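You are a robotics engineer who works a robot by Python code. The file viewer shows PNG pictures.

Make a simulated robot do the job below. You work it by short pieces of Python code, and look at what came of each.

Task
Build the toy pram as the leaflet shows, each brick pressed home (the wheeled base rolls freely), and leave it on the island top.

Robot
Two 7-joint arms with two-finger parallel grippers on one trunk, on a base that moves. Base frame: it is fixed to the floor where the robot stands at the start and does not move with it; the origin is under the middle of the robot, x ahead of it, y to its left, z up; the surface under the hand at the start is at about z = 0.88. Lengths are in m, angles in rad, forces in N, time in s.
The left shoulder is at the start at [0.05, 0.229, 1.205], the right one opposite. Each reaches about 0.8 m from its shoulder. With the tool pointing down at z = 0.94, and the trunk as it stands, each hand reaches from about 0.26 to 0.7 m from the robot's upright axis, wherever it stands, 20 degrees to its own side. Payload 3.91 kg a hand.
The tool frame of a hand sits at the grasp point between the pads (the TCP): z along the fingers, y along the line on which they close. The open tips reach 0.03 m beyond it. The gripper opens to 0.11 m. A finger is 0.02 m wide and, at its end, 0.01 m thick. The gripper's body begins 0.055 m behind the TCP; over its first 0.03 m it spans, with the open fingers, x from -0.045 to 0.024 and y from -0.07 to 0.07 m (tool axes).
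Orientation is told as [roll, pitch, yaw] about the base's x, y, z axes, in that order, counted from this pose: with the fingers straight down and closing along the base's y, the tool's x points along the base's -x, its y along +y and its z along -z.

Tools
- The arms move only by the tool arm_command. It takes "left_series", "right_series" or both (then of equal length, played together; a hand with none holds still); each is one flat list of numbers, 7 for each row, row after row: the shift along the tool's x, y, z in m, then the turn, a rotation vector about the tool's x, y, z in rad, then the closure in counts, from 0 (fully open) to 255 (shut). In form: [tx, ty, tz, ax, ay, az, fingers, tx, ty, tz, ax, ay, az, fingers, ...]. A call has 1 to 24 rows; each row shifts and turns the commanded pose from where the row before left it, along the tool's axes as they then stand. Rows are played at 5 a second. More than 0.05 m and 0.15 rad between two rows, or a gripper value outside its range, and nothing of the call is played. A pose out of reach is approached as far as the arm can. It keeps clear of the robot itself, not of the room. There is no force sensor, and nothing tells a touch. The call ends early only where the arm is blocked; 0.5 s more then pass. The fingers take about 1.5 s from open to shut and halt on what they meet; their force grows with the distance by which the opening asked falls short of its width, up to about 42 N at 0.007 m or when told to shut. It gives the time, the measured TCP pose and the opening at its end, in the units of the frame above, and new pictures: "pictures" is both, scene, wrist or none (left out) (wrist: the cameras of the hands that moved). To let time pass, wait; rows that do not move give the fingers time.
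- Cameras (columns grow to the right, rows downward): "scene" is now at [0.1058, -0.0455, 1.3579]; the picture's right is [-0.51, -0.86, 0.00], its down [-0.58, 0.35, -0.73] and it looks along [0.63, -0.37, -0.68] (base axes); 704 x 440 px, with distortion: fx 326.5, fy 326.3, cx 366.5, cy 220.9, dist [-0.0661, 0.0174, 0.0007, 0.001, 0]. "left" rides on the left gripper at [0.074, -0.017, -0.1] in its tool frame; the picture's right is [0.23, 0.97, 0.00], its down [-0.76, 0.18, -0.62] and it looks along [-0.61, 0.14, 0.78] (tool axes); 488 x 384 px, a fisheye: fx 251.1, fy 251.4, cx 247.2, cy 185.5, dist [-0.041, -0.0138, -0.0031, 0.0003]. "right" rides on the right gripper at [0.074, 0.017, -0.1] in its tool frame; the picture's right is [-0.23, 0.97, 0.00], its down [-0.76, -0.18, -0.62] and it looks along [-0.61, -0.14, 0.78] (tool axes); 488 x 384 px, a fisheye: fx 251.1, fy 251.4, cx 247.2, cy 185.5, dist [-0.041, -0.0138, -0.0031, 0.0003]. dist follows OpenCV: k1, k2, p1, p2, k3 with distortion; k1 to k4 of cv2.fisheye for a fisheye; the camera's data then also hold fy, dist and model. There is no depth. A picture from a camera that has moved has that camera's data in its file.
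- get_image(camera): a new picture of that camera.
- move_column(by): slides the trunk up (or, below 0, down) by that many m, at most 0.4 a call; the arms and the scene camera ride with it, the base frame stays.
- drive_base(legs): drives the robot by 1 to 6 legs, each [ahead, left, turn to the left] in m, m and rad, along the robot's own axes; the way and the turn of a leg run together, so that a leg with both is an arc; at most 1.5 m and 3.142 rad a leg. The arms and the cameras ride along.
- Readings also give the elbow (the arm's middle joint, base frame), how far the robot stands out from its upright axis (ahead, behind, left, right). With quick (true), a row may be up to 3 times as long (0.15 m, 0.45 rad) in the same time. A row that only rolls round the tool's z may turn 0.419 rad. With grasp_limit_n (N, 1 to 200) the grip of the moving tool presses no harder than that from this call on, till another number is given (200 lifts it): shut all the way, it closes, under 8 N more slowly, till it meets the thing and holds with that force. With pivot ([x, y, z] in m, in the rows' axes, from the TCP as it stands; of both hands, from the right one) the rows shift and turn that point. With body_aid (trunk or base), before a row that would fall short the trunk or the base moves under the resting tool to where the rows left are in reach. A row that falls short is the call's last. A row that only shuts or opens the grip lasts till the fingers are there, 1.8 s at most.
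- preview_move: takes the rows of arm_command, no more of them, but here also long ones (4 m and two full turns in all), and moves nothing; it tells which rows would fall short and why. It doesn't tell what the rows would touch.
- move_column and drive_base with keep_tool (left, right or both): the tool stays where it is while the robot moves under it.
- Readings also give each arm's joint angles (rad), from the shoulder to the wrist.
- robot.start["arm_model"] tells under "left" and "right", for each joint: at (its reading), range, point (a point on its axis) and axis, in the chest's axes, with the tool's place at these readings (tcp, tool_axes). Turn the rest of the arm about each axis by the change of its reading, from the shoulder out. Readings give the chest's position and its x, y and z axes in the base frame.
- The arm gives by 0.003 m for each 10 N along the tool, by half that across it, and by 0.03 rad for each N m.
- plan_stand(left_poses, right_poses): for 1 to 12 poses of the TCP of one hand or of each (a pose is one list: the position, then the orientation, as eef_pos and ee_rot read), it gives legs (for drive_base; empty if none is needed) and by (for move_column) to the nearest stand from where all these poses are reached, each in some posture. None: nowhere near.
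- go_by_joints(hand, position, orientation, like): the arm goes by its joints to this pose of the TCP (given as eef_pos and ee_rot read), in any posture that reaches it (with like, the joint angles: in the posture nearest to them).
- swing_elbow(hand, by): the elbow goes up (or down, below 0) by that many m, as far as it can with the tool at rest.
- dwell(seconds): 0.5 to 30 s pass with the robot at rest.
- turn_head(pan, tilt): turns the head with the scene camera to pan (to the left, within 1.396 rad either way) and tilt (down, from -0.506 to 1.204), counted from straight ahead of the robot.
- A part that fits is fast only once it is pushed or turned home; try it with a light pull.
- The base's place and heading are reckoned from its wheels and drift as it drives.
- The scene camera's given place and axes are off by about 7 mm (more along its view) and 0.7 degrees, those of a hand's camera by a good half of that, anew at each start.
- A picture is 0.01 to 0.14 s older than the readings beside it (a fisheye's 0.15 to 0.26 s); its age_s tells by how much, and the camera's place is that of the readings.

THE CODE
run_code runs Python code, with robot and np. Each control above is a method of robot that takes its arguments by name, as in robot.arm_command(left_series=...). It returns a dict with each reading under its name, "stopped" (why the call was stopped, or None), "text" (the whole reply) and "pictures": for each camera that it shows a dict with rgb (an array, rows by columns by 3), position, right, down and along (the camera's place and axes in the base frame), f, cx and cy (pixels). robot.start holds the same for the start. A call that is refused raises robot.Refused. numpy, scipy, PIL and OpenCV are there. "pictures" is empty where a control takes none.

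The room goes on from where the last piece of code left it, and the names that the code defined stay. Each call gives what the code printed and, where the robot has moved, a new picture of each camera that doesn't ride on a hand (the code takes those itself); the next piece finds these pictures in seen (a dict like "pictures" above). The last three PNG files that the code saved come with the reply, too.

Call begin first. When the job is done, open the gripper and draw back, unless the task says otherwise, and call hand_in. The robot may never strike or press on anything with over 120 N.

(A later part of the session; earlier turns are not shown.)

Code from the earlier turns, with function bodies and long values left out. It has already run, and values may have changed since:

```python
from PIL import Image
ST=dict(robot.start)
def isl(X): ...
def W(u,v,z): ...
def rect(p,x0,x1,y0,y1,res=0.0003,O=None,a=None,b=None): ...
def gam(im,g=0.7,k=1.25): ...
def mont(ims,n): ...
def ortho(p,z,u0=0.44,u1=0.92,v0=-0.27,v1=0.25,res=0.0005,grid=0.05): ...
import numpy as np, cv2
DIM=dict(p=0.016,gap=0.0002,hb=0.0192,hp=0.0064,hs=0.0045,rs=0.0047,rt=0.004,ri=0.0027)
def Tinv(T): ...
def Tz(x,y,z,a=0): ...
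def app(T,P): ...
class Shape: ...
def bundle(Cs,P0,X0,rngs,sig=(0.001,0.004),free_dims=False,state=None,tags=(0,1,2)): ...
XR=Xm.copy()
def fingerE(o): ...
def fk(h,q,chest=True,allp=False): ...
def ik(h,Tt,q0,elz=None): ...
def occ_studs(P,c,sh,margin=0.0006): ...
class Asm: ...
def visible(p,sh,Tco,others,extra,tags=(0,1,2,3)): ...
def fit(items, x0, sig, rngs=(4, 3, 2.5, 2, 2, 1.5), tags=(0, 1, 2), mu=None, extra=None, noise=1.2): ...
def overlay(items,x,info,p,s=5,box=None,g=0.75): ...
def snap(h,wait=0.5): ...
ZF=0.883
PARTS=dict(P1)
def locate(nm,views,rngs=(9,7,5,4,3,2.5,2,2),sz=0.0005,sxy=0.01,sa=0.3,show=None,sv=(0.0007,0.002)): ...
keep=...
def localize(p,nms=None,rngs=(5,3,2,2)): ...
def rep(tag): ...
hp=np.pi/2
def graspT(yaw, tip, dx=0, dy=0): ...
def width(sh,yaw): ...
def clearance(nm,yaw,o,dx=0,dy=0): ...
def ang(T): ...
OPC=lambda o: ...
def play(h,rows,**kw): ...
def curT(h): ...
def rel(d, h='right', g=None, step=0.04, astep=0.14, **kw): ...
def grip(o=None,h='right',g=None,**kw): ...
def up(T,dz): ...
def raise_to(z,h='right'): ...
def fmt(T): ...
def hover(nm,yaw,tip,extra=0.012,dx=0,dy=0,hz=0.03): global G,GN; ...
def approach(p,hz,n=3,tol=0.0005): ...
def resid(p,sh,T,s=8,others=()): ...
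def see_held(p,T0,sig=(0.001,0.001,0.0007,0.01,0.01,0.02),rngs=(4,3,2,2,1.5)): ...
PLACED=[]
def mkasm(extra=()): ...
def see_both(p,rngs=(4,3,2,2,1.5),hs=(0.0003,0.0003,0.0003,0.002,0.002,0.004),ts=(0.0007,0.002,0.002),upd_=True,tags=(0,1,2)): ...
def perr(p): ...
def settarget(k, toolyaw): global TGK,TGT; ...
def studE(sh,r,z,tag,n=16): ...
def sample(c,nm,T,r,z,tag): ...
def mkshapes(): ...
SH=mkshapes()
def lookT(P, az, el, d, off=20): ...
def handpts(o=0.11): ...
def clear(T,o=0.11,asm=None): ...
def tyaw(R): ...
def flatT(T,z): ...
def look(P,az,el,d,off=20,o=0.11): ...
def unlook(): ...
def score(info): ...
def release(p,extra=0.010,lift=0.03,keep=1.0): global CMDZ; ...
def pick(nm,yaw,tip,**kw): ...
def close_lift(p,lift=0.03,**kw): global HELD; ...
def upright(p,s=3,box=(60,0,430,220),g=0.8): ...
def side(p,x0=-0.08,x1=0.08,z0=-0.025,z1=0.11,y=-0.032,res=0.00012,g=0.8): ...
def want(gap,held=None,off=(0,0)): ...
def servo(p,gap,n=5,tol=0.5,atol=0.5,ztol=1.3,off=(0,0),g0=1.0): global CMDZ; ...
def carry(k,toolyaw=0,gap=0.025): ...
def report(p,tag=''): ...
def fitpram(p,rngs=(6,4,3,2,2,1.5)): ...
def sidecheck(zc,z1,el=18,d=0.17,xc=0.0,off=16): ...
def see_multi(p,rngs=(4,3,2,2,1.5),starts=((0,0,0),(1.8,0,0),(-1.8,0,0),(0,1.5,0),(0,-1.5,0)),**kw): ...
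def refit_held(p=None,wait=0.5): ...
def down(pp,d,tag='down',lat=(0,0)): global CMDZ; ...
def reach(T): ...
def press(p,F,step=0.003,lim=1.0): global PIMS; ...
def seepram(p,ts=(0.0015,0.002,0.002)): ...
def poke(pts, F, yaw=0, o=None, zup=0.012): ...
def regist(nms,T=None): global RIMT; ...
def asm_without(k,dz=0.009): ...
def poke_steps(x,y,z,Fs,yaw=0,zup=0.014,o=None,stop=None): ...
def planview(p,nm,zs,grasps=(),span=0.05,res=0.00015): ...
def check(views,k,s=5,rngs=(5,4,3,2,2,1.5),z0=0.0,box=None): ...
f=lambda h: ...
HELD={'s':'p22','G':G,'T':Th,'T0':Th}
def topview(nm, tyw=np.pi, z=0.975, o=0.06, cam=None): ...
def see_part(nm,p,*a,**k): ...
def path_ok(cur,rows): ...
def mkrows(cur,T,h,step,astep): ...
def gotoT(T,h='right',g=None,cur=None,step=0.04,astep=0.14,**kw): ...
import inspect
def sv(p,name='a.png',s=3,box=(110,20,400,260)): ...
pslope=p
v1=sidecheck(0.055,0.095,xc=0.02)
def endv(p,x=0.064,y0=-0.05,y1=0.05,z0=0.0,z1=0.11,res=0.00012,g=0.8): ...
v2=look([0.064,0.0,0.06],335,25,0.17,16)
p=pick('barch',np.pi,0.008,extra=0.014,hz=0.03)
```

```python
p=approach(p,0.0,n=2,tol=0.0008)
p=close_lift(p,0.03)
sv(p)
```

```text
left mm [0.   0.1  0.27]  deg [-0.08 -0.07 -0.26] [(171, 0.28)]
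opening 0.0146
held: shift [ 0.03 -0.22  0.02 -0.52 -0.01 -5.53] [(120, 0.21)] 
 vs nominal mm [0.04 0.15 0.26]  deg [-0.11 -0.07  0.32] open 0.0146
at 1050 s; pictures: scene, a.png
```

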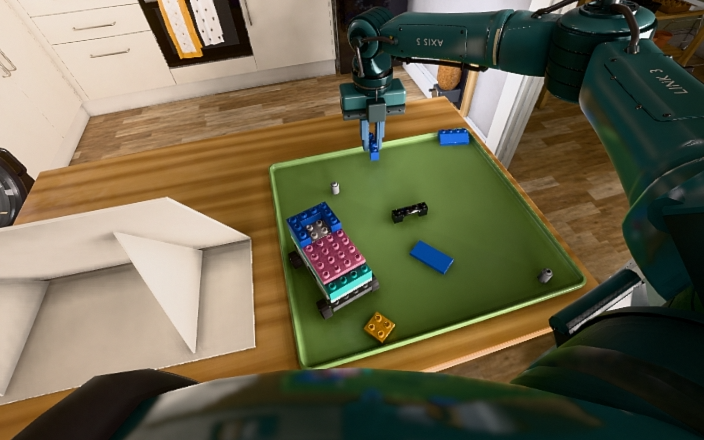

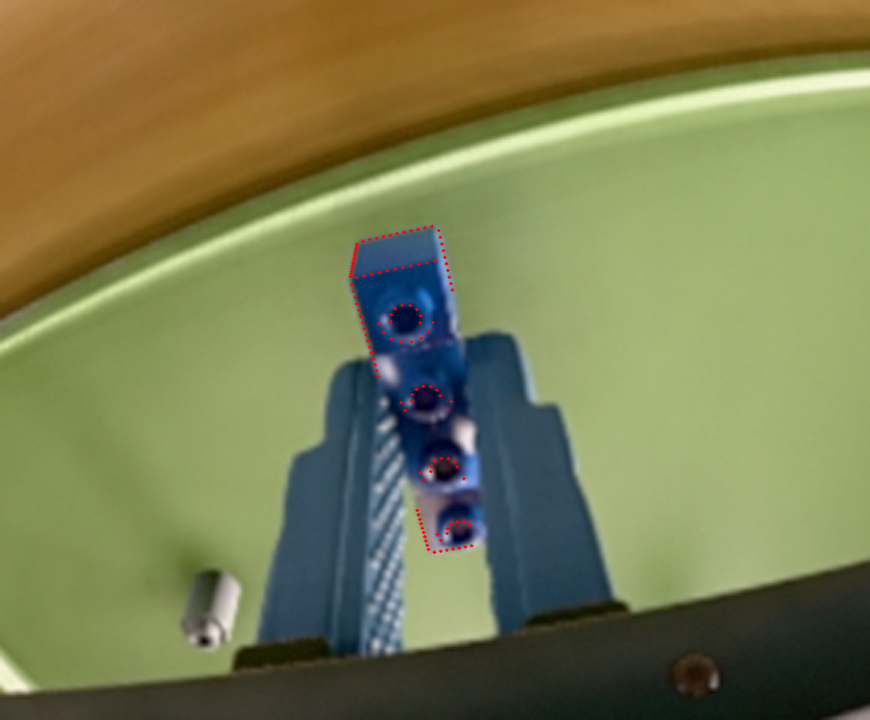

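```python
ZT=1.065
p=carry('barch',hp,0.025)
p=servo(p,0.012,n=3,off=(0,0.3))
sv(p,box=(90,10,420,280))
```

```text
yaw off wish 0.3
refit held [ 0.22 -0.15  0.18 -0.08 -0.52  3.02] [(105, 0.38)] mm [0.24 0.3  0.07]  deg [-0.11 -0.04  0.14] 0.0146
carry err mm [-1.35  2.28 24.04] deg [0.44 0.15 0.53] [(1025, 0.34), (106, 0.38)] pram d [ 0.4  0.3 -4.9  0.7] held d [-0. -0.  0.]
[1.763, 0.663, -1.71, 2.047, -1.443, 1.477, 2.841]
servo err mm [ 0.1   0.13 11.56] deg [-0.26  0.09  0.08] [(975, 0.35), (109, 0.36)] pram d [ 0.3 -2.1  1.4  1.4] held d [-0. -0.  0.]
at 1056 s; pictures: scene, a.png
```

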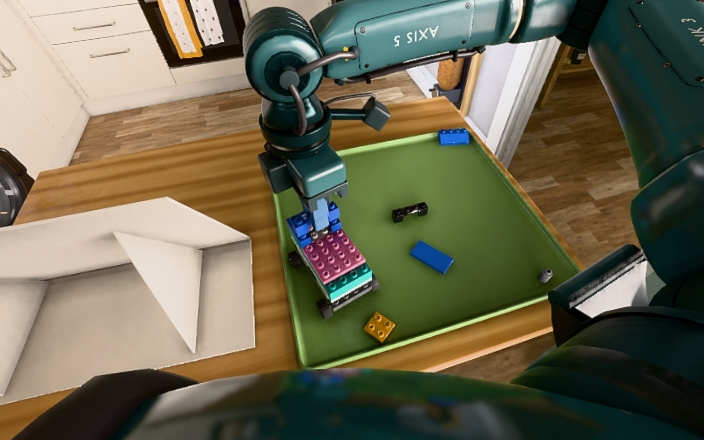

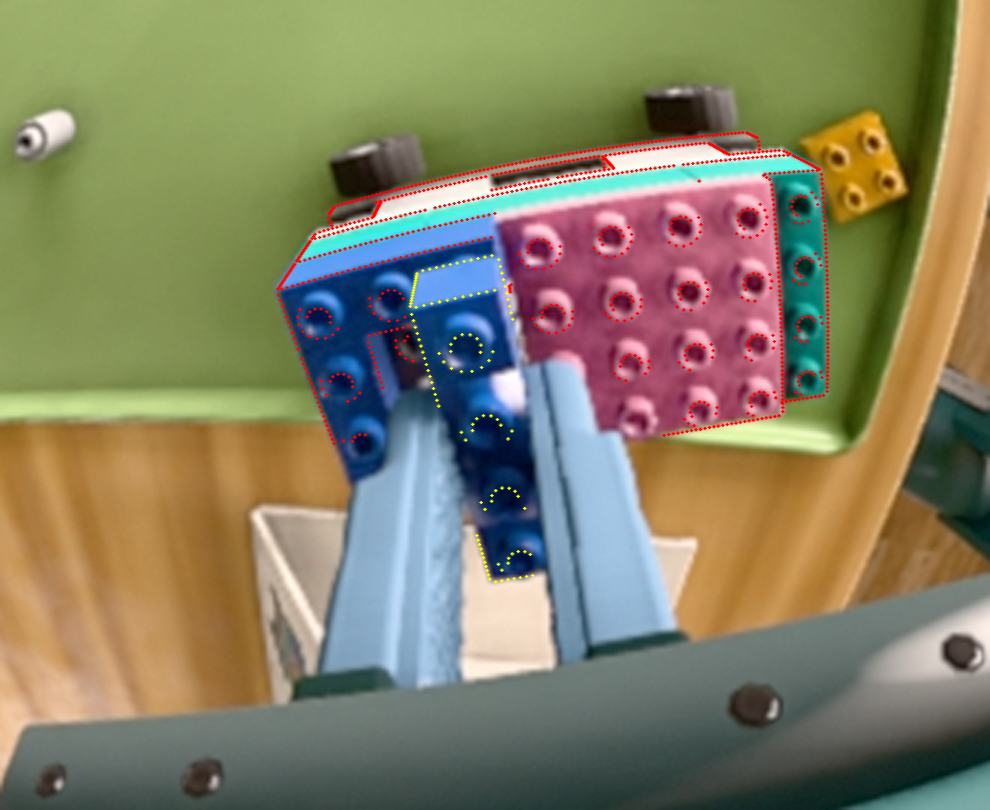

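```python
p=servo(p,0.0058,n=4,off=(0,0.3),g0=0.7,tol=0.35,ztol=0.8)
e=perr(p)
if np.abs(e[:2]-[0,0.3]).max()<0.5:
    p=down(p,0.0025); p=down(p,0.002)
sv(p,box=(90,10,420,280))
```

```text
servo err mm [0.13 0.08 5.87] deg [-0.29  0.13  0.14] [(1012, 0.35), (108, 0.33)] pram d [-0.6 -0.  -1.   0.8] held d [-0.  0.  0.]
down cmd 3.4 F~1 z 1021.6 err [0.2  0.05 3.65] [-0.38  0.28  0.21] [(1034, 0.35), (107, 0.3)] held [ 0.1  0.3 38. ]
down cmd 1.4 F~4 z 1020.1 err [0.18 0.1  2.67] [-0.39  0.11  0.14] [(1053, 0.34), (109, 0.28)] held [ 0.   0.3 38.1]
at 1059 s; pictures: scene, a.png
```

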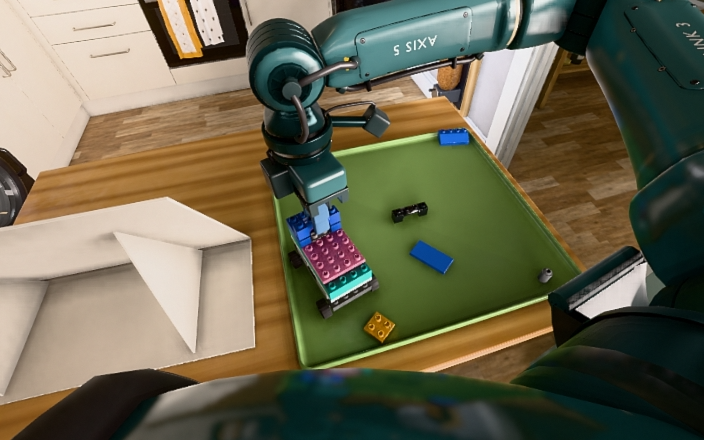

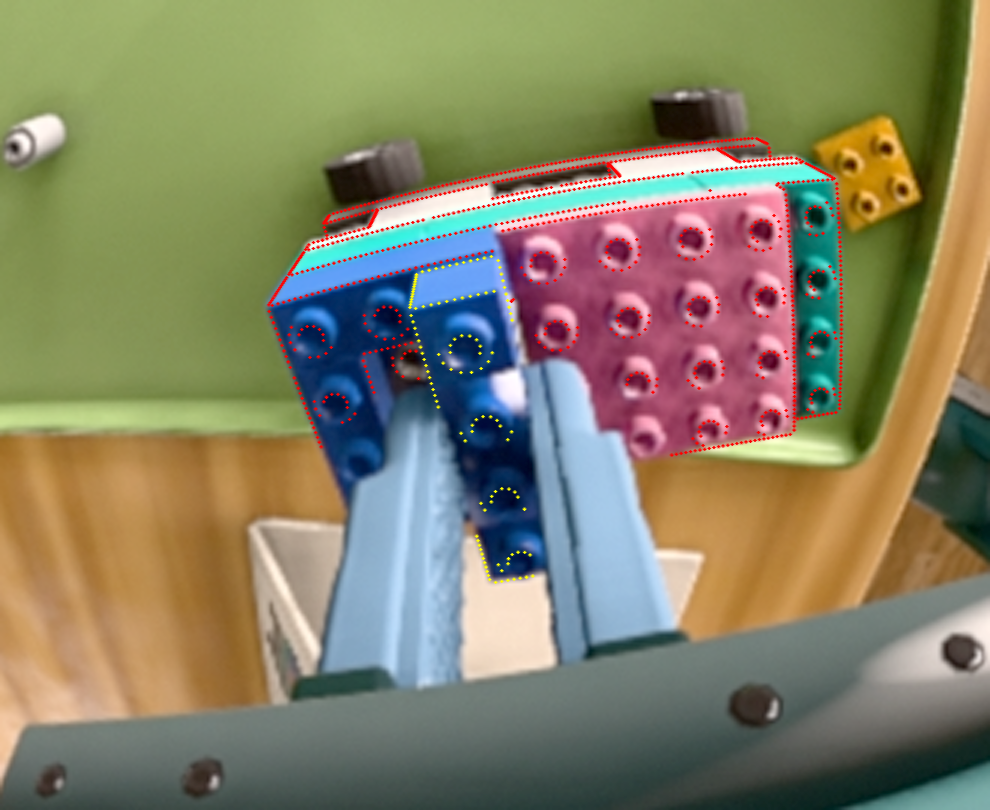

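```python
p=down(p,0.0025); p=down(p,0.0025); p=down(p,0.002); p=down(p,0.002)
sv(p,box=(90,10,420,280))
```

```text
down cmd -1.1 F~8 z 1018.0 err [0.2  0.22 1.13] [-0.42  0.25  0.15] [(1055, 0.34), (106, 0.35)] held [-0.   0.3 38.1]
down cmd -3.6 F~11 z 1016.7 err [ 0.2   0.09 -0.4 ] [-0.36  0.34  0.13] [(1058, 0.33), (100, 0.38)] held [ 0.1  0.4 38.1]
down cmd -5.6 F~17 z 1016.5 err [ 0.29  0.13 -0.63] [-0.27  0.36  0.19] [(1064, 0.33), (90, 0.31)] held [ 0.1  0.3 38.2]
down cmd -7.6 F~23 z 1016.5 err [ 0.31  0.12 -0.72] [-0.18  0.36  0.22] [(1071, 0.34), (89, 0.3)] held [ 0.1  0.3 38.2]
at 1064 s; pictures: scene, a.png
```

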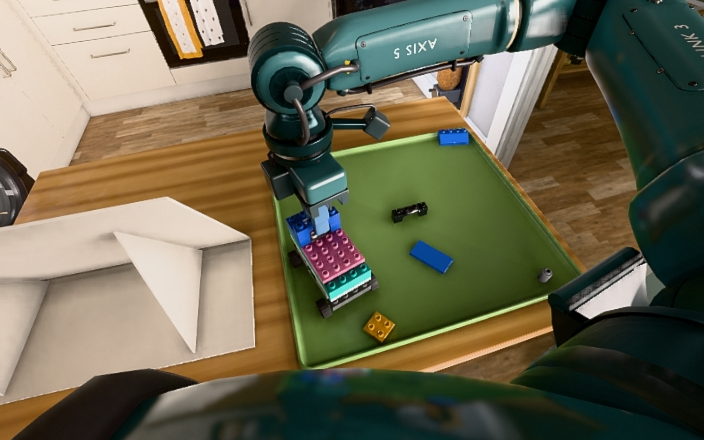

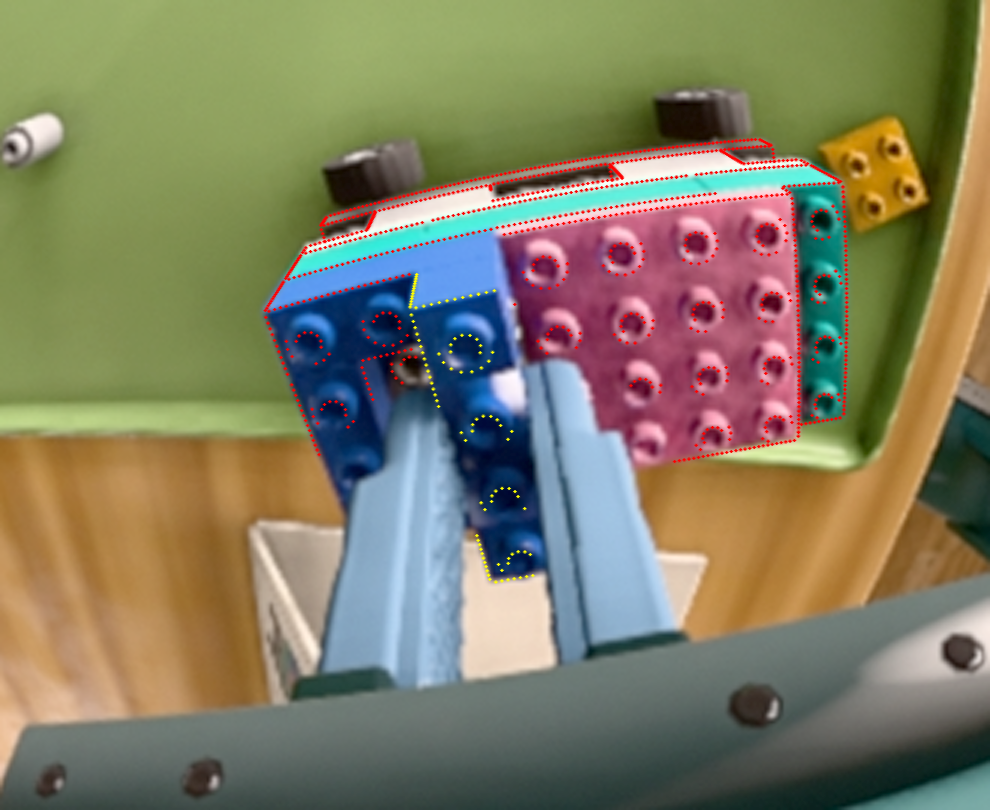

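```python
release(p,extra=0.007,lift=0.03)
PLACED.append('barch'); ASM=mkasm()
sh=SH['slope']; print({k:(v if np.size(v)<12 else np.shape(v)) for k,v in vars(sh).items() if not isinstance(v,list)})
print(reach(PARTS['slope'][1]@graspT(0,0.02,0,0.008)))
G=graspT(0,0.0200,0,0.008); GN='slope'
raise_to(ZT); Tg=PARTS['slope'][1]@G; T=Tg.copy(); T[2,3]=ZT
r=gotoT(T,g=OPC(0.03))
if not r.get('bad'):
    gotoT(up(Tg,0.03)); p=snap('right'); x,info=see_part('slope',p); print(x*1000,info['q'],fmt(Tinv(p['toolf'])@PARTS['slope'][1]@G))
    sv(p)
    Tc=p['toolf']@XR; p['position']=Tc[:3,3]; p['right'],p['down'],p['along']=Tc[:3,:3].T
    ims=[]
    for q in (pslope,p):
        for z in (0.896,0.900,0.904):
            ims.append(gam(ortho(q,z,0.81,0.91,-0.24,-0.17,0.00018,grid=0.01),0.8,1.0))
    im=mont(ims,3); (Image.fromarray(im) if isinstance(im,np.ndarray) else im).save('b.png'); print(isl(pslope['position']),isl(p['position']))
```

```text
{'nx': 4, 'ny': 2, 'h': 0.0192, 'kind': 'slope', 'a': 0.0319, 'b': 0.0159, 'E': (497, 13)}
(array([ 1.36,  0.89, -1.45,  0.83, -1.64,  1.44, -1.23]), np.float64(0.0))
[-1.7726  0.1252 12.007   0.6293 -0.594   0.2439] [(281, 0.29)] mm [ 1.98 -1.19 29.35]  deg [ 0.11  0.11 -0.49]
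[[ 0.9083 -0.1784  1.0728]] [[ 0.9024 -0.1092  1.061 ]]
at 1074 s; pictures: scene, a.png, b.png
```

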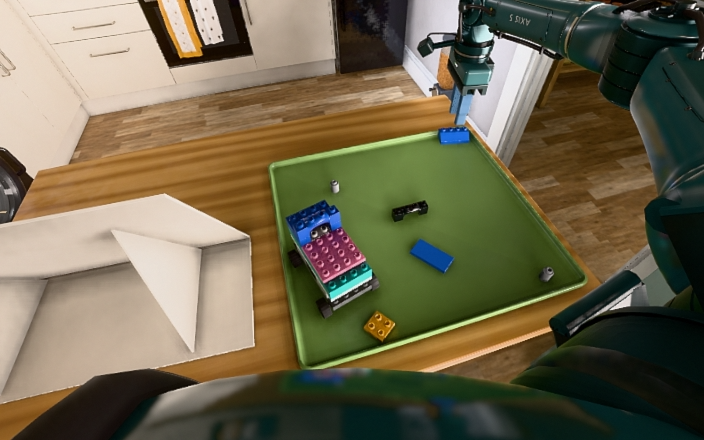

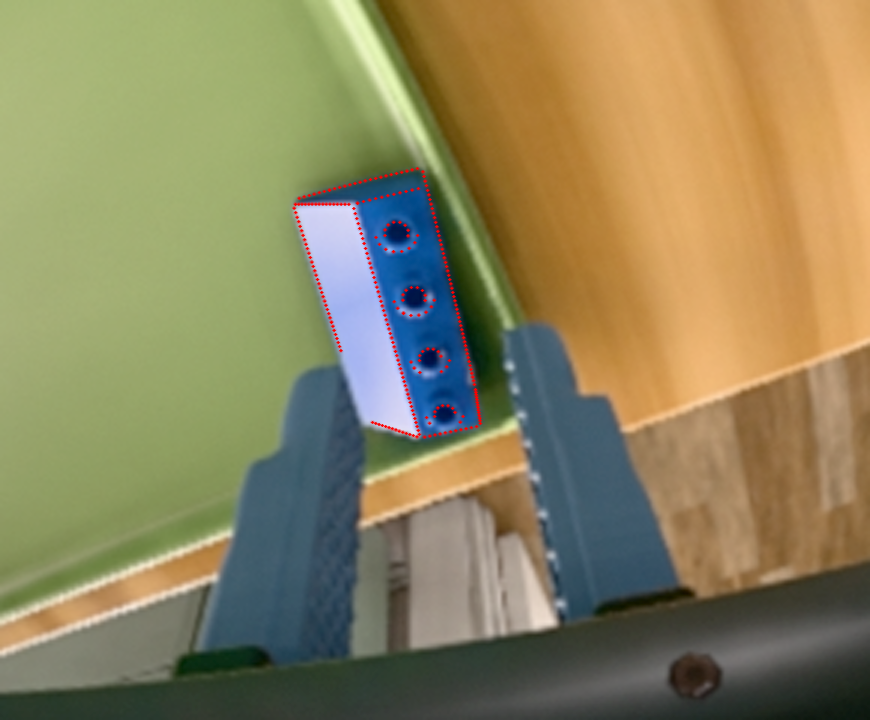

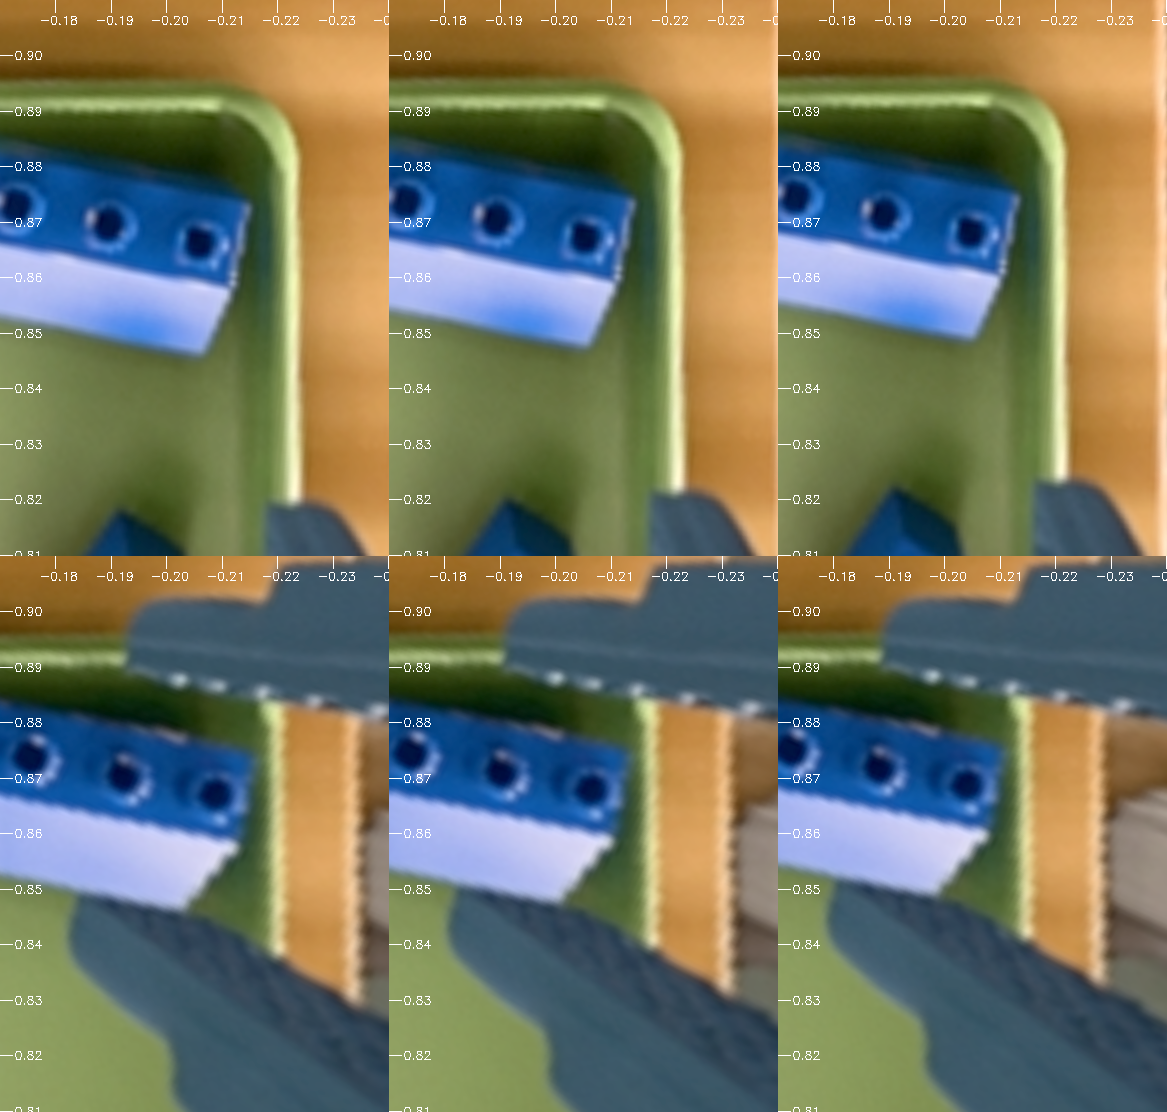

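```python
grip(0.020)
p=snap('right'); x,info=see_part('slope',p)
p=approach(p,0.010,n=2,tol=0.0006)
p=approach(p,0.0003,n=2,tol=0.0006)
Tb=Tinv(p['toolf'])@PARTS['slope'][1]
o=grip(g=255,grasp_limit_n=20); print('opening',o)
rel([0,0,-0.004],step=0.002); p=snap('right'); T,x,info=see_held(p,Tb,sig=(0.002,0.002,0.003,0.02,0.02,0.02)) if HELD.update({'s':'slope','nm':'slope','G':G}) is None else None
print(x*1000,info['q'],fmt(T@G),ST['right_opening']); sv(p)
```

```text
left mm [-0.1   1.47  0.82]  deg [0.11 0.05 0.16] [(218, 0.29)]
 left mm [-0.56 -0.1  -0.57]  deg [0.19 0.11 0.18] [(225, 0.24)]
 left mm [ 0.87 -0.29  1.25]  deg [-0.17  0.06 -0.27] [(221, 0.27)]
 left mm [-0.45 -0.51  0.96]  deg [-0.2  -0.38  0.15] [(221, 0.27)]
opening 0.0087
[ -0.7669   0.5506   3.1778 -17.6201   1.0373   8.7436] [(145, 0.21)] mm [ 0.35  0.91 -1.76]  deg [ 0.81 -0.32 -0.35] 0.0086
at 1082 s; pictures: scene, a.png
```

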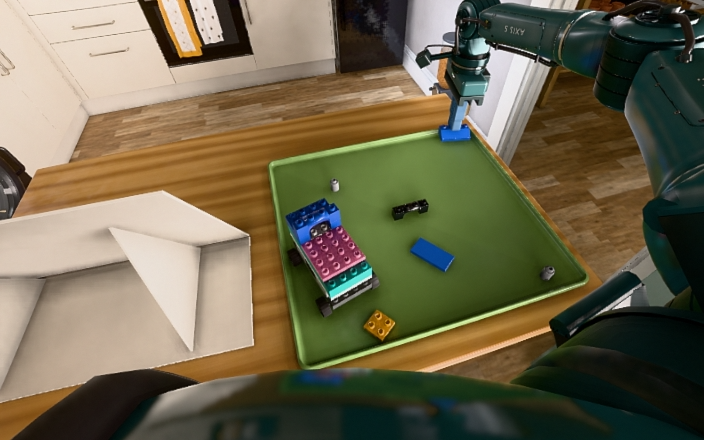

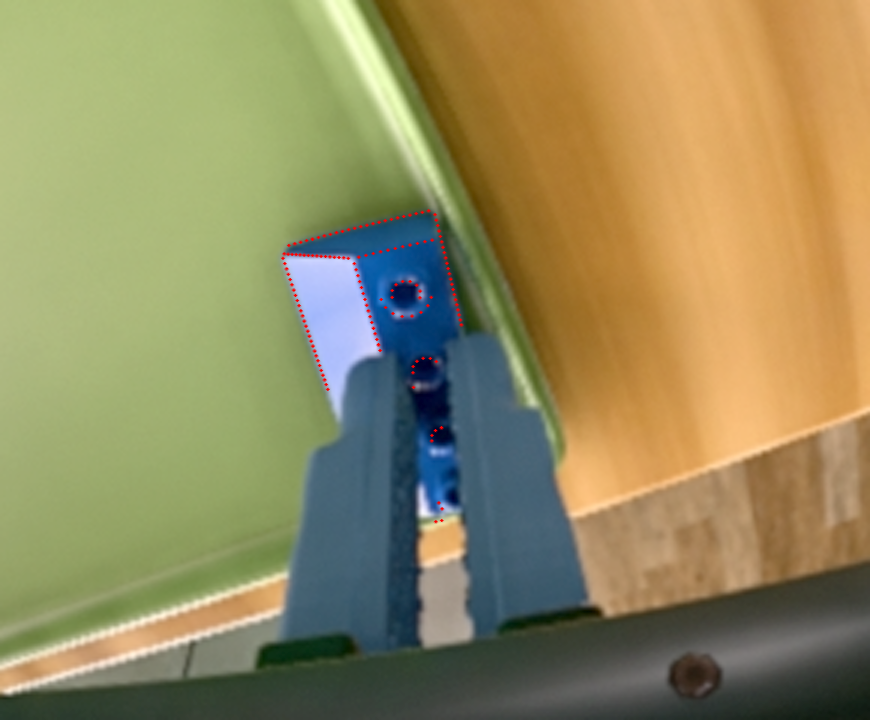

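```python
T=curT('right'); z0=T[2,3]; print(z0)
T2=T.copy(); T2[:3,3]+=W(-0.07,0.08,0.002)-W(0,0,0)
r=gotoT(T2,step=0.012); p=snap('right'); Th,x,info=see_held(p,Tb,sig=(0.002,0.002,0.002,0.02,0.02,0.02)); print(x*1000,info['q'],ST['right_opening'],p['tool'][2,3],(p['tool']@Tb)[2,3]); sv(p)
```

```text
0.9377
[ -0.2195  -0.0529   1.3077 -21.4966   4.6219  -1.1927] [(134, 0.23)] 0.0086 0.9403539524262141 0.8890716994253719
at 1085 s; pictures: scene, a.png
```

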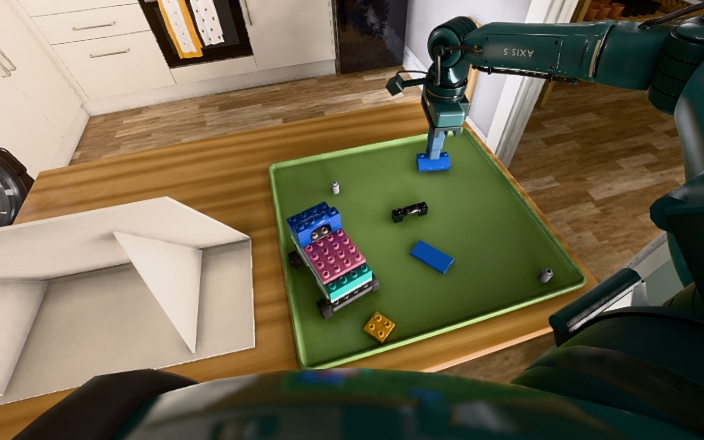

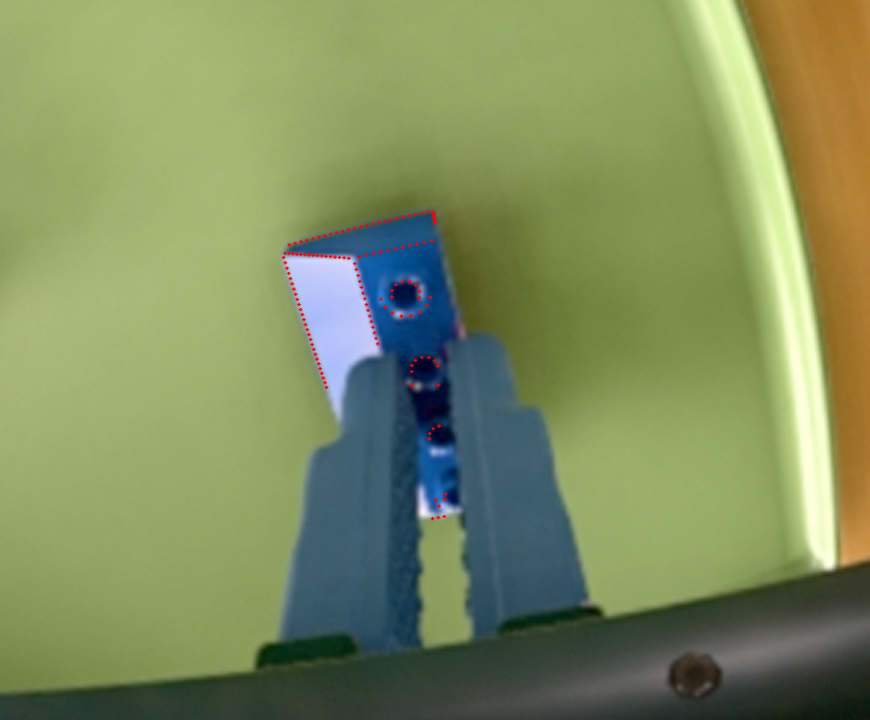

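```python
rel([0,0,0.0066],step=0.002); p=snap('right'); print(p['tool'][2,3])
Tn=p['tool']@Tb; a=np.arctan2(Tn[1,0],Tn[0,0]); PARTS['slope'][1]=Tz(Tn[0,3],Tn[1,3],ZF,a)
grip(0.022,grasp_limit_n=200); rel([0,0,-0.02],step=0.01); HELD=None
p=snap('right'); x,info=see_part('slope',p); print(x*1000,info['q'],isl(PARTS['slope'][1][:3,3]),ang(PARTS['slope'][1]),clearance('slope',-hp,0.08))
p=pick('slope',-hp,0.005,extra=0.016,dy=0.0,hz=0.03)
sv(p,box=(60,10,440,280),s=2.5) if False else sv(p,box=(60,10,440,280))
```

```text
0.9336107541199679
[-0.4769  0.8444  5.8373  0.2111 -0.5169 -0.0576] [(269, 0.35)] [[ 0.7965 -0.0975  0.883 ]] -100.52052158986338 (np.float64(61.0), 'rim')
part shift [ 0.63    0.3098 -1.1164  0.4824 -0.2188  0.4344] [(341, 0.32)] open 0.0798 to grasp mm [ 2.32  0.64 31.1 ]  deg [ 0.22 -0.15 -0.21] q [1.588, 1.079, -1.81, 1.48, -1.545, 1.349, 0.785]
 left mm [-0.98 -0.06 -0.77]  deg [-0.16  0.23  0.08] [(286, 0.25)]
 left mm [-0.03  0.19  0.56]  deg [-0.3   0.28  0.02] [(275, 0.27)]
at 1097 s; pictures: scene, a.png
```

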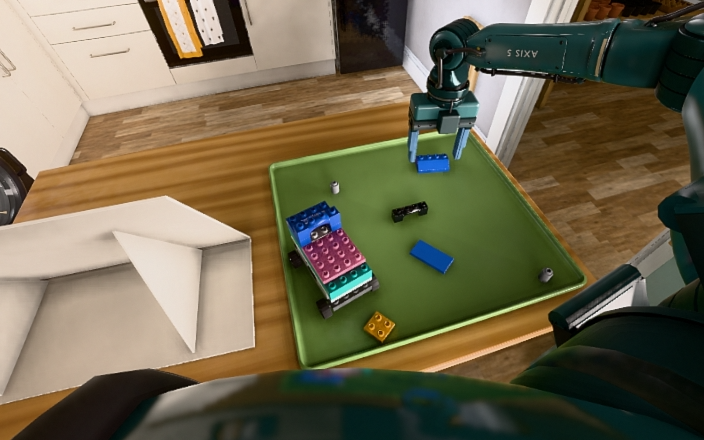

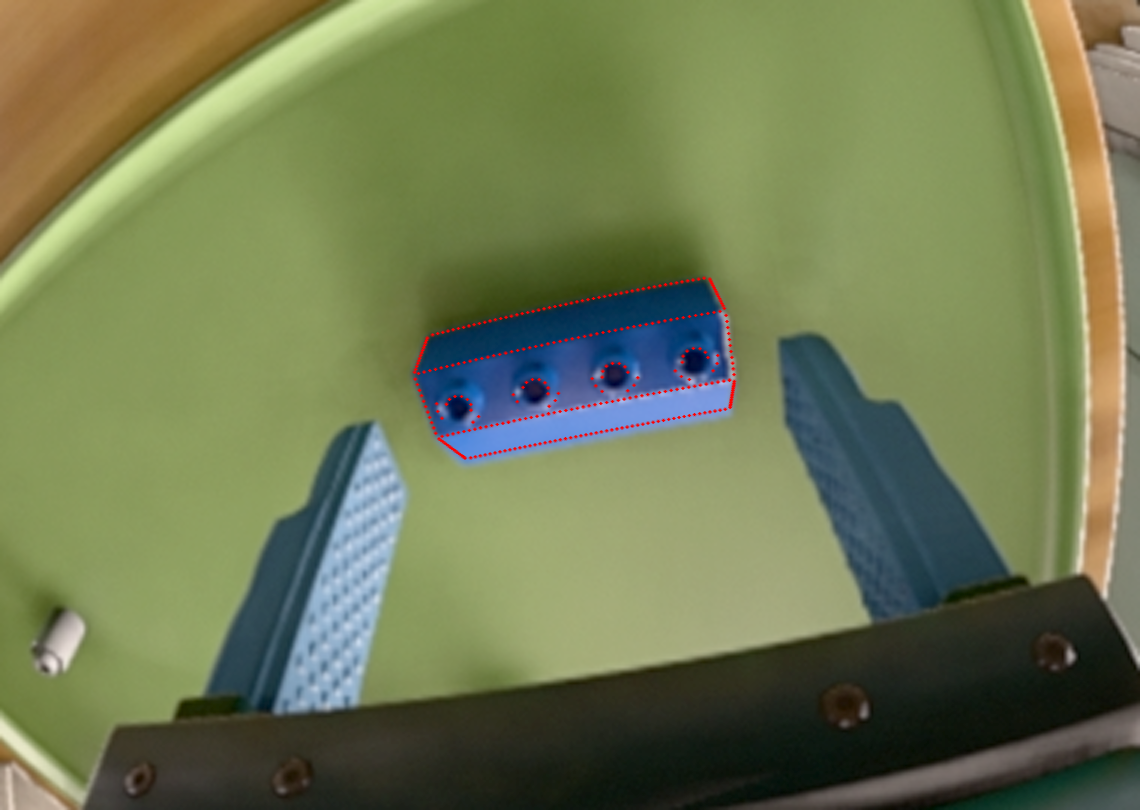

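```python
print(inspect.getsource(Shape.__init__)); print(DIM)
```

```text
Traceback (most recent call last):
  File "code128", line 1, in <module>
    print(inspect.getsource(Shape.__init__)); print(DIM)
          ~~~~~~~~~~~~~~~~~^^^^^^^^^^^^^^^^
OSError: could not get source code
at 1097 s; pictures: none, as the robot has not moved
```

```python
E=SH['slope'].E; print(DIM); print(np.unique(E[np.abs(E[:,1]+0.0159)<1e-4][:,2].round(4))); print(vars(SH['slope']).keys()); print(SH['slope'].boxes)
E0=E.copy(); lip0=np.max(E[np.abs(E[:,1]+0.0159)<1e-4][:,2])
print(E[np.abs(E[:,1]+0.0159)<1e-4][::12].round(4))
def setlip(l):
    E=E0.copy(); m=(E[:,1]<-1e-4)&(E[:,2]>1e-5)
    top=0.0192+(lip0-0.0192)*(-E[:,1]/0.0159); new=0.0192+(l-0.0192)*(-E[:,1]/0.0159)
    E[m,2]*=(new/top)[m]; SH['slope'].E=E
keep=PARTS['slope'][1].copy()
for l in (0.002,0.0034,0.0045,0.0055,0.0065):
    setlip(l); out=[]
    for q in (p,):
        PARTS['slope'][1]=keep.copy(); x,info=see_part('slope',q,(3,2,2,1.5)); out.append((x*1000,info['q']))
    print(l,out)
SH['slope'].E=E0; PARTS['slope'][1]=keep
```

```text
{'p': 0.016, 'gap': 0.0002, 'hb': 0.0192, 'hp': 0.0064, 'hs': 0.0035, 'rs': 0.0047, 'rt': 0.004, 'ri': 0.00256, 'rr': 0.0072, 'h0': 0.0045}
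[]
dict_keys(['nx', 'ny', 'h', 'kind', 'a', 'b', 'studs', 'boxes', 'E'])
[(array([-0.0319,  0.    ,  0.    ]), array([0.0319, 0.0159, 0.0192])), (array([-0.0319, -0.008 ,  0.    ]), array([0.0319, 0.    , 0.0096])), (array([-0.0319, -0.0159,  0.    ]), array([0.0319, 0.    , 0.0045]))]
Traceback (most recent call last):
  File "code129", line 2, in <module>
    E0=E.copy(); lip0=np.max(E[np.abs(E[:,1]+0.0159)<1e-4][:,2])
                      ~~~~~~^^^^^^^^^^^^^^^^^^^^^^^^^^^^^^^^^^^^
ValueError: zero-size array to reduction operation maximum which has no identity
at 1097 s; pictures: none, as the robot has not moved
```

```python
np.set_printoptions(linewidth=200); print(E[::25].round(4)); print(E.min(0),E.max(0))
```

```text
[[-0.0307  0.0158  0.0191  1.      0.      0.      0.      0.      1.      0.      1.      0.      0.    ]
 [-0.      0.0158  0.0191  1.      0.      0.      0.      0.      1.      0.      1.      0.      0.    ]
 [ 0.0307  0.0158  0.0191  1.      0.      0.      0.      0.      1.      0.      1.      0.      0.    ]
 [-0.0012  0.0001  0.019   1.      0.      0.      0.      0.      1.      0.     -0.6789  0.7343  0.    ]
 [ 0.0295  0.0001  0.019   1.      0.      0.      0.      0.      1.      0.     -0.6789  0.7343  0.    ]
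 [-0.0025 -0.0157  0.0044  1.      0.      0.      0.     -0.6789  0.7343 -0.     -1.     -0.      0.    ]
 [ 0.0282 -0.0157  0.0044  1.      0.      0.      0.     -0.6789  0.7343 -0.     -1.     -0.      0.    ]
 [-0.0037  0.0158  0.0001  1.      0.      0.     -0.     -0.     -1.      0.      1.      0.      2.    ]
 [ 0.027   0.0158  0.0001  1.      0.      0.     -0.     -0.     -1.      0.      1.      0.      2.    ]
 [-0.0049 -0.0158  0.0001  1.      0.      0.     -0.     -0.     -1.     -0.     -1.     -0.      2.    ]
 [ 0.0258 -0.0158  0.0001  1.      0.      0.     -0.     -0.     -1.     -0.     -1.     -0.      2.    ]
 [-0.0318 -0.0065  0.0131  0.      0.7343  0.6789  0.     -0.6789  0.7343 -1.     -0.     -0.      0.    ]
 [-0.0318  0.0083  0.0001  0.      1.      0.     -0.     -0.     -1.     -1.     -0.     -0.      2.    ]
 [ 0.0318  0.008   0.0191  0.      1.      0.      0.      0.      1.      1.      0.      0.      0.    ]
 [ 0.0318 -0.0109  0.0001  0.      1.      0.     -0.     -0.     -1.      1.      0.      0.      2.    ]
 [ 0.0318  0.0158  0.0064  0.      0.      1.      0.      1.      0.      1.      0.      0.      1.    ]
 [-0.008   0.0106  0.0227 -1.      0.      0.      0.      0.      1.     -0.     -1.     -0.      3.    ]
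 [ 0.0227  0.0102  0.0227 -0.866  -0.5     0.      0.      0.      1.      0.5    -0.866  -0.      3.    ]
 [-0.0038  0.0097  0.0225 -0.3827  0.9239  0.      0.      0.      1.      0.9239  0.3827  0.      4.    ]
 [ 0.0048  0.0048  0.0225  0.7071 -0.7071  0.      0.      0.      1.     -0.7071 -0.7071  0.      4.    ]]
[-0.0318 -0.0158  0.0001 -1.     -1.      0.      0.     -0.6789 -1.     -1.     -1.      0.      0.    ] [0.0318 0.0158 0.0227 1.     1.     1.     0.     1.     1.     1.     1.     0.7343 4.    ]
at 1097 s; pictures: none, as the robot has not moved
```

```python
E0=SH['slope'].E.copy(); lip0=0.0045
def setlip(l):
    E=E0.copy(); m=(E[:,1]<-1e-4)&(E[:,2]>3e-4)
    top=0.0192+(lip0-0.0192)*(-E[:,1]/0.0159); new=0.0192+(l-0.0192)*(-E[:,1]/0.0159)
    E[m,2]*=(new/top)[m]; SH['slope'].E=E
keep=PARTS['slope'][1].copy(); pov=p
for l in (0.002,0.0034,0.0045,0.0055,0.0065,0.0075):
    setlip(l); out=[]
    for q in (dict(p),):
        PARTS['slope'][1]=keep.copy(); x,info=see_part('slope',q,(3,2,2,1.5)); out.append(((x*1000).round(2),info['q']))
    print(l,out)
SH['slope'].E=E0; PARTS['slope'][1]=keep
Image.fromarray(p['rgb'][80:190,180:320]).resize((1120,880),Image.BICUBIC).save('a.png')
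```

```text
0.002 [(array([-0.01, -0.02,  0.32,  0.15,  0.04, -0.01]), [(268, 0.3)])]
0.0034 [(array([-0.02, -0.01,  0.73,  0.19,  0.04, -0.01]), [(270, 0.27)])]
0.0045 [(array([-0.05, -0.03,  1.01,  0.22, -0.03,  0.01]), [(278, 0.25)])]
0.0055 [(array([-0.05, -0.02, -0.72,  0.27, -0.15,  0.3 ]), [(329, 0.34)])]
0.0065 [(array([-0.16, -0.1 ,  0.3 ,  0.26, -0.2 ,  0.56]), [(329, 0.35)])]
0.0075 [(array([-0.21, -0.17, -1.  , -0.01, -0.14,  0.3 ]), [(329, 0.23)])]
at 1097 s; pictures: a.png
```

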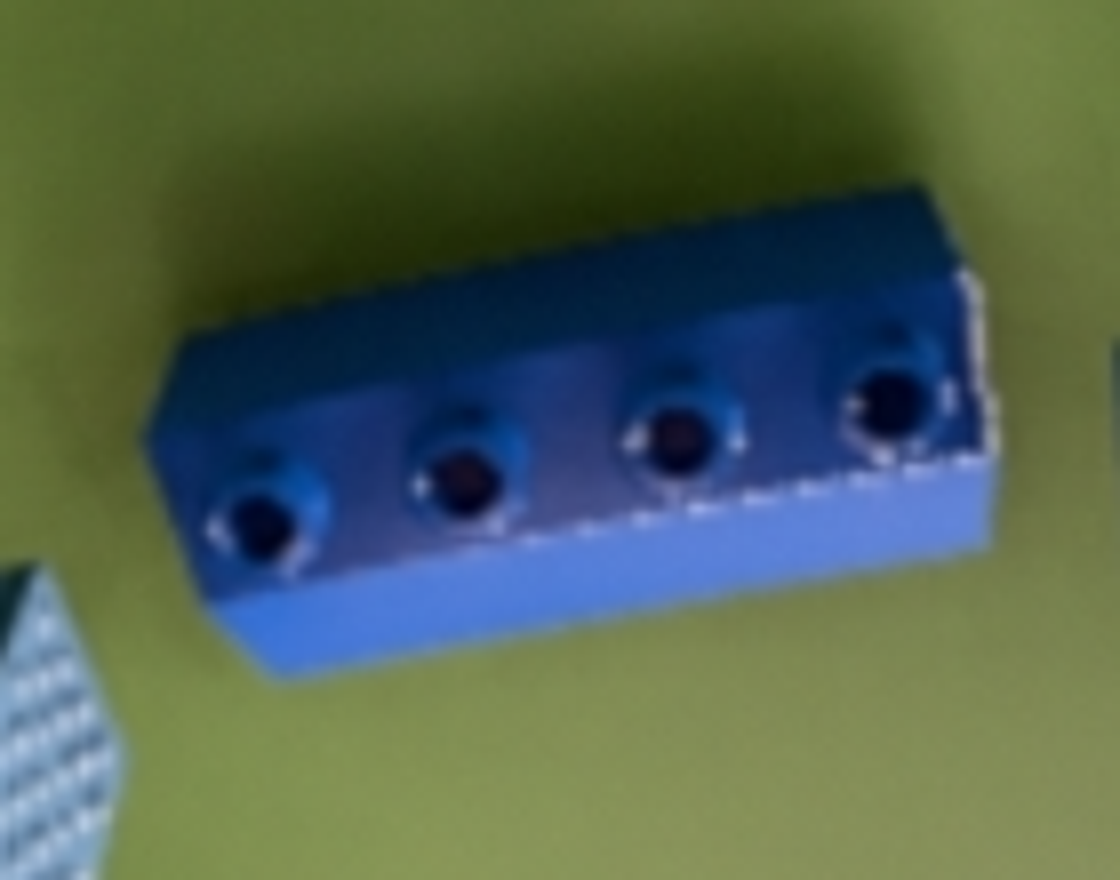

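```python
setlip(0.0075); p=snap('right'); x,info=see_part('slope',p)
p=approach(p,0.0,n=2,tol=0.0008)
p=close_lift(p,0.03)
sv(p,box=(60,10,440,280))
```

```text
left mm [ 1.21  0.86 -1.26]  deg [ 0.35 -0.18  0.05] [(324, 0.22)]
 left mm [-0.19  0.13  0.11]  deg [-0.24 -0.16  0.  ] [(321, 0.21)]
opening 0.0628
held: shift [ 0.23 -0.28 -0.3  -1.01  0.05 -0.98] [(277, 0.22)] 
 vs nominal mm [-0.44  0.09  0.41]  deg [-0.23 -0.22  0.06] open 0.0628
at 1102 s; pictures: scene, a.png
```

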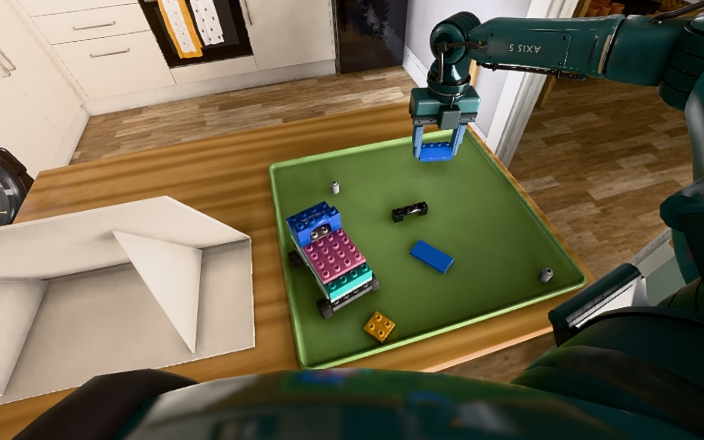

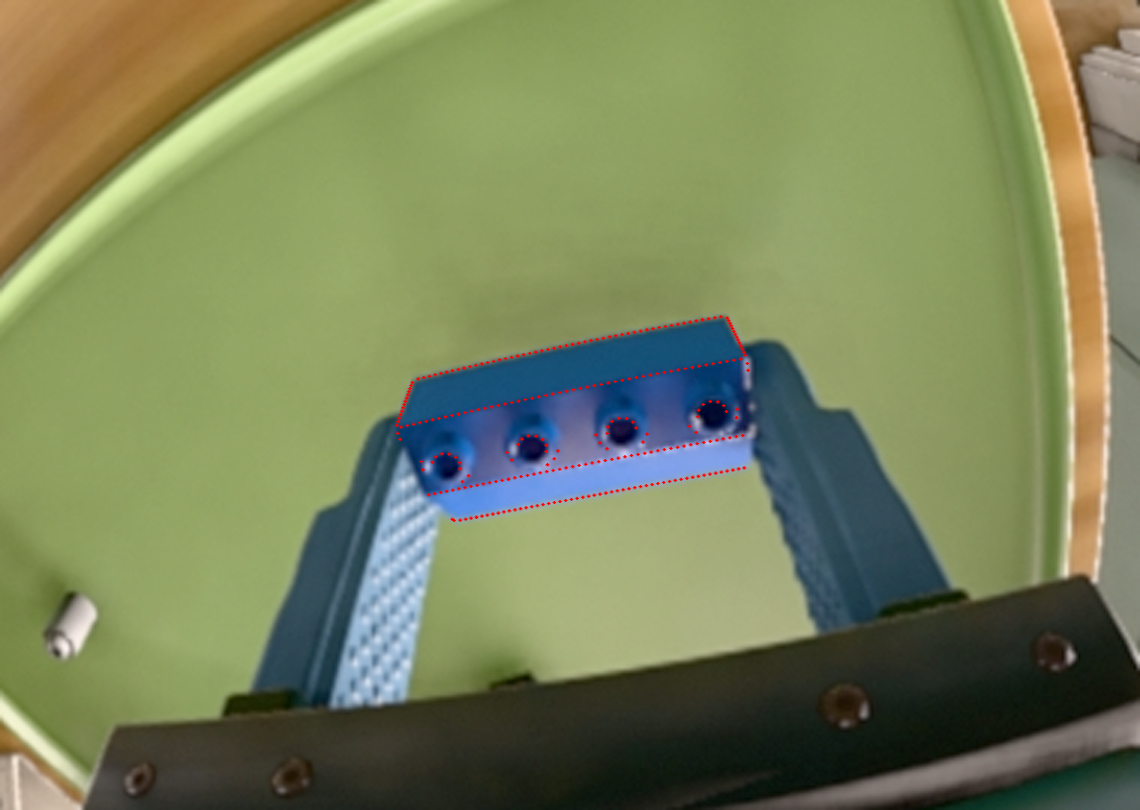

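```python
p=carry('slope',0,0.034)
p=servo(p,0.028,n=3,off=(1.8,0))
sv(p,box=(60,10,440,280))
```

```text
yaw off wish 0.1
refit held [-0.02  0.33  0.32  2.94 -0.27 -2.17] [(263, 0.32)] mm [-0.21  0.06  0.09]  deg [-0.25 -0.05  0.18] 0.0628
carry err mm [-0.35 -1.09 31.19] deg [ 0.26  0.35 -0.49] [(661, 0.3), (265, 0.32)] pram d [-0.3  1.3  3.9  2.6] held d [0. 0. 0.]
[1.684, 0.642, -1.621, 1.95, -1.475, 1.555, -1.922]
servo err mm [ 1.52  0.06 29.93] deg [ 0.   -0.14 -0.03] [(645, 0.35), (262, 0.3)] pram d [ 0.7 -1.1  1.7  2.2] held d [-0.  0.  0.]
servo err mm [ 1.59  0.1  27.71] deg [ 0.01 -0.11  0.02] [(642, 0.28), (261, 0.29)] pram d [ 0.9  0.6 -0.8  1.5] held d [-0.  0.  0.]
at 1114 s; pictures: scene, a.png
```

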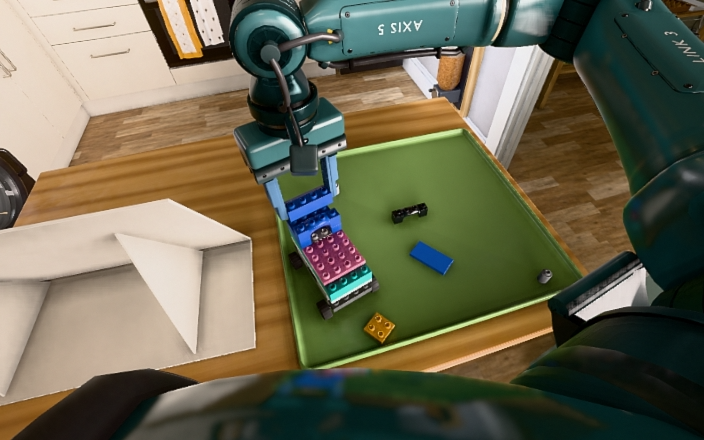

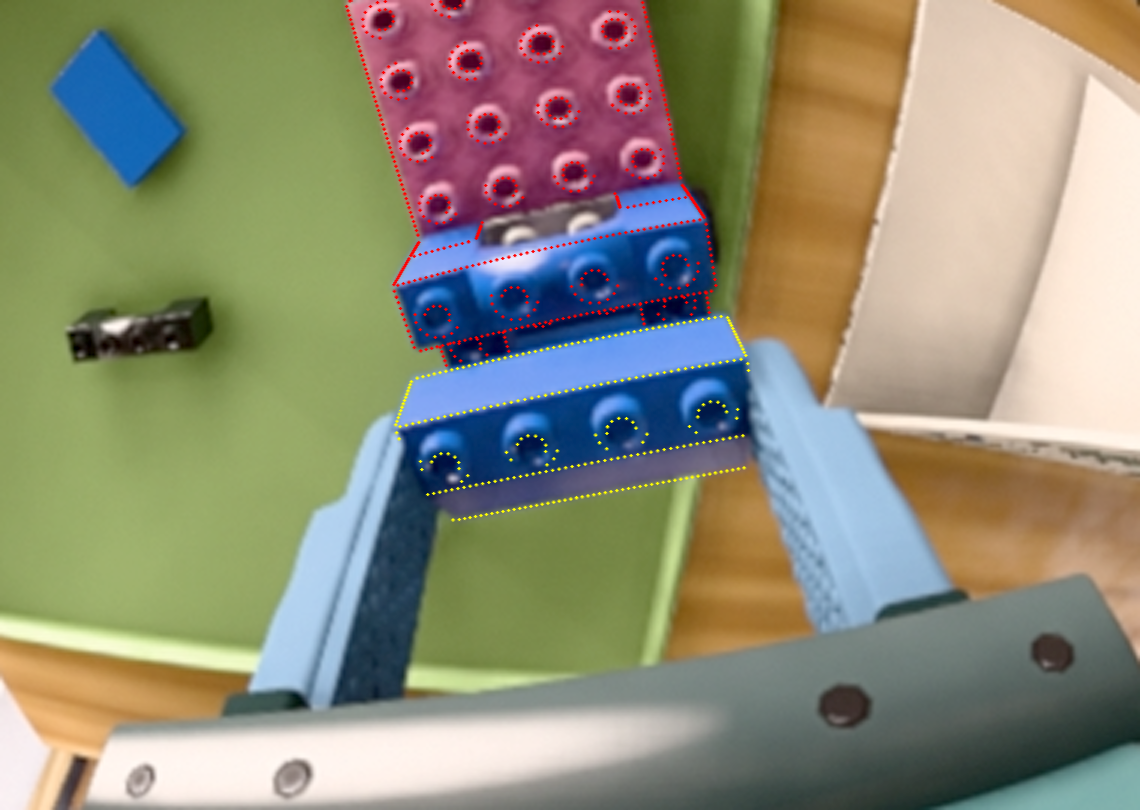

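```python
p=servo(p,0.015,n=2,off=(1.6,0),g0=0.7)
p=servo(p,0.0062,n=4,off=(0.2,0),g0=0.8,tol=0.35,ztol=0.8)
sv(p,box=(60,10,440,280))
```

```text
servo err mm [ 1.84  0.27 15.44] deg [ 0.01 -0.18  0.08] [(602, 0.37), (210, 0.27)] pram d [-0.3 -0.9 -0.8  3. ] held d [-0.  -0.1 -0. ]
servo err mm [ 0.49 -0.16  6.24] deg [-0.02 -0.11  0.06] [(553, 0.36), (189, 0.4)] pram d [-1.1  0.5  0.4  1.6] held d [-0.  -0.2 -0. ]
at 1117 s; pictures: scene, a.png
```

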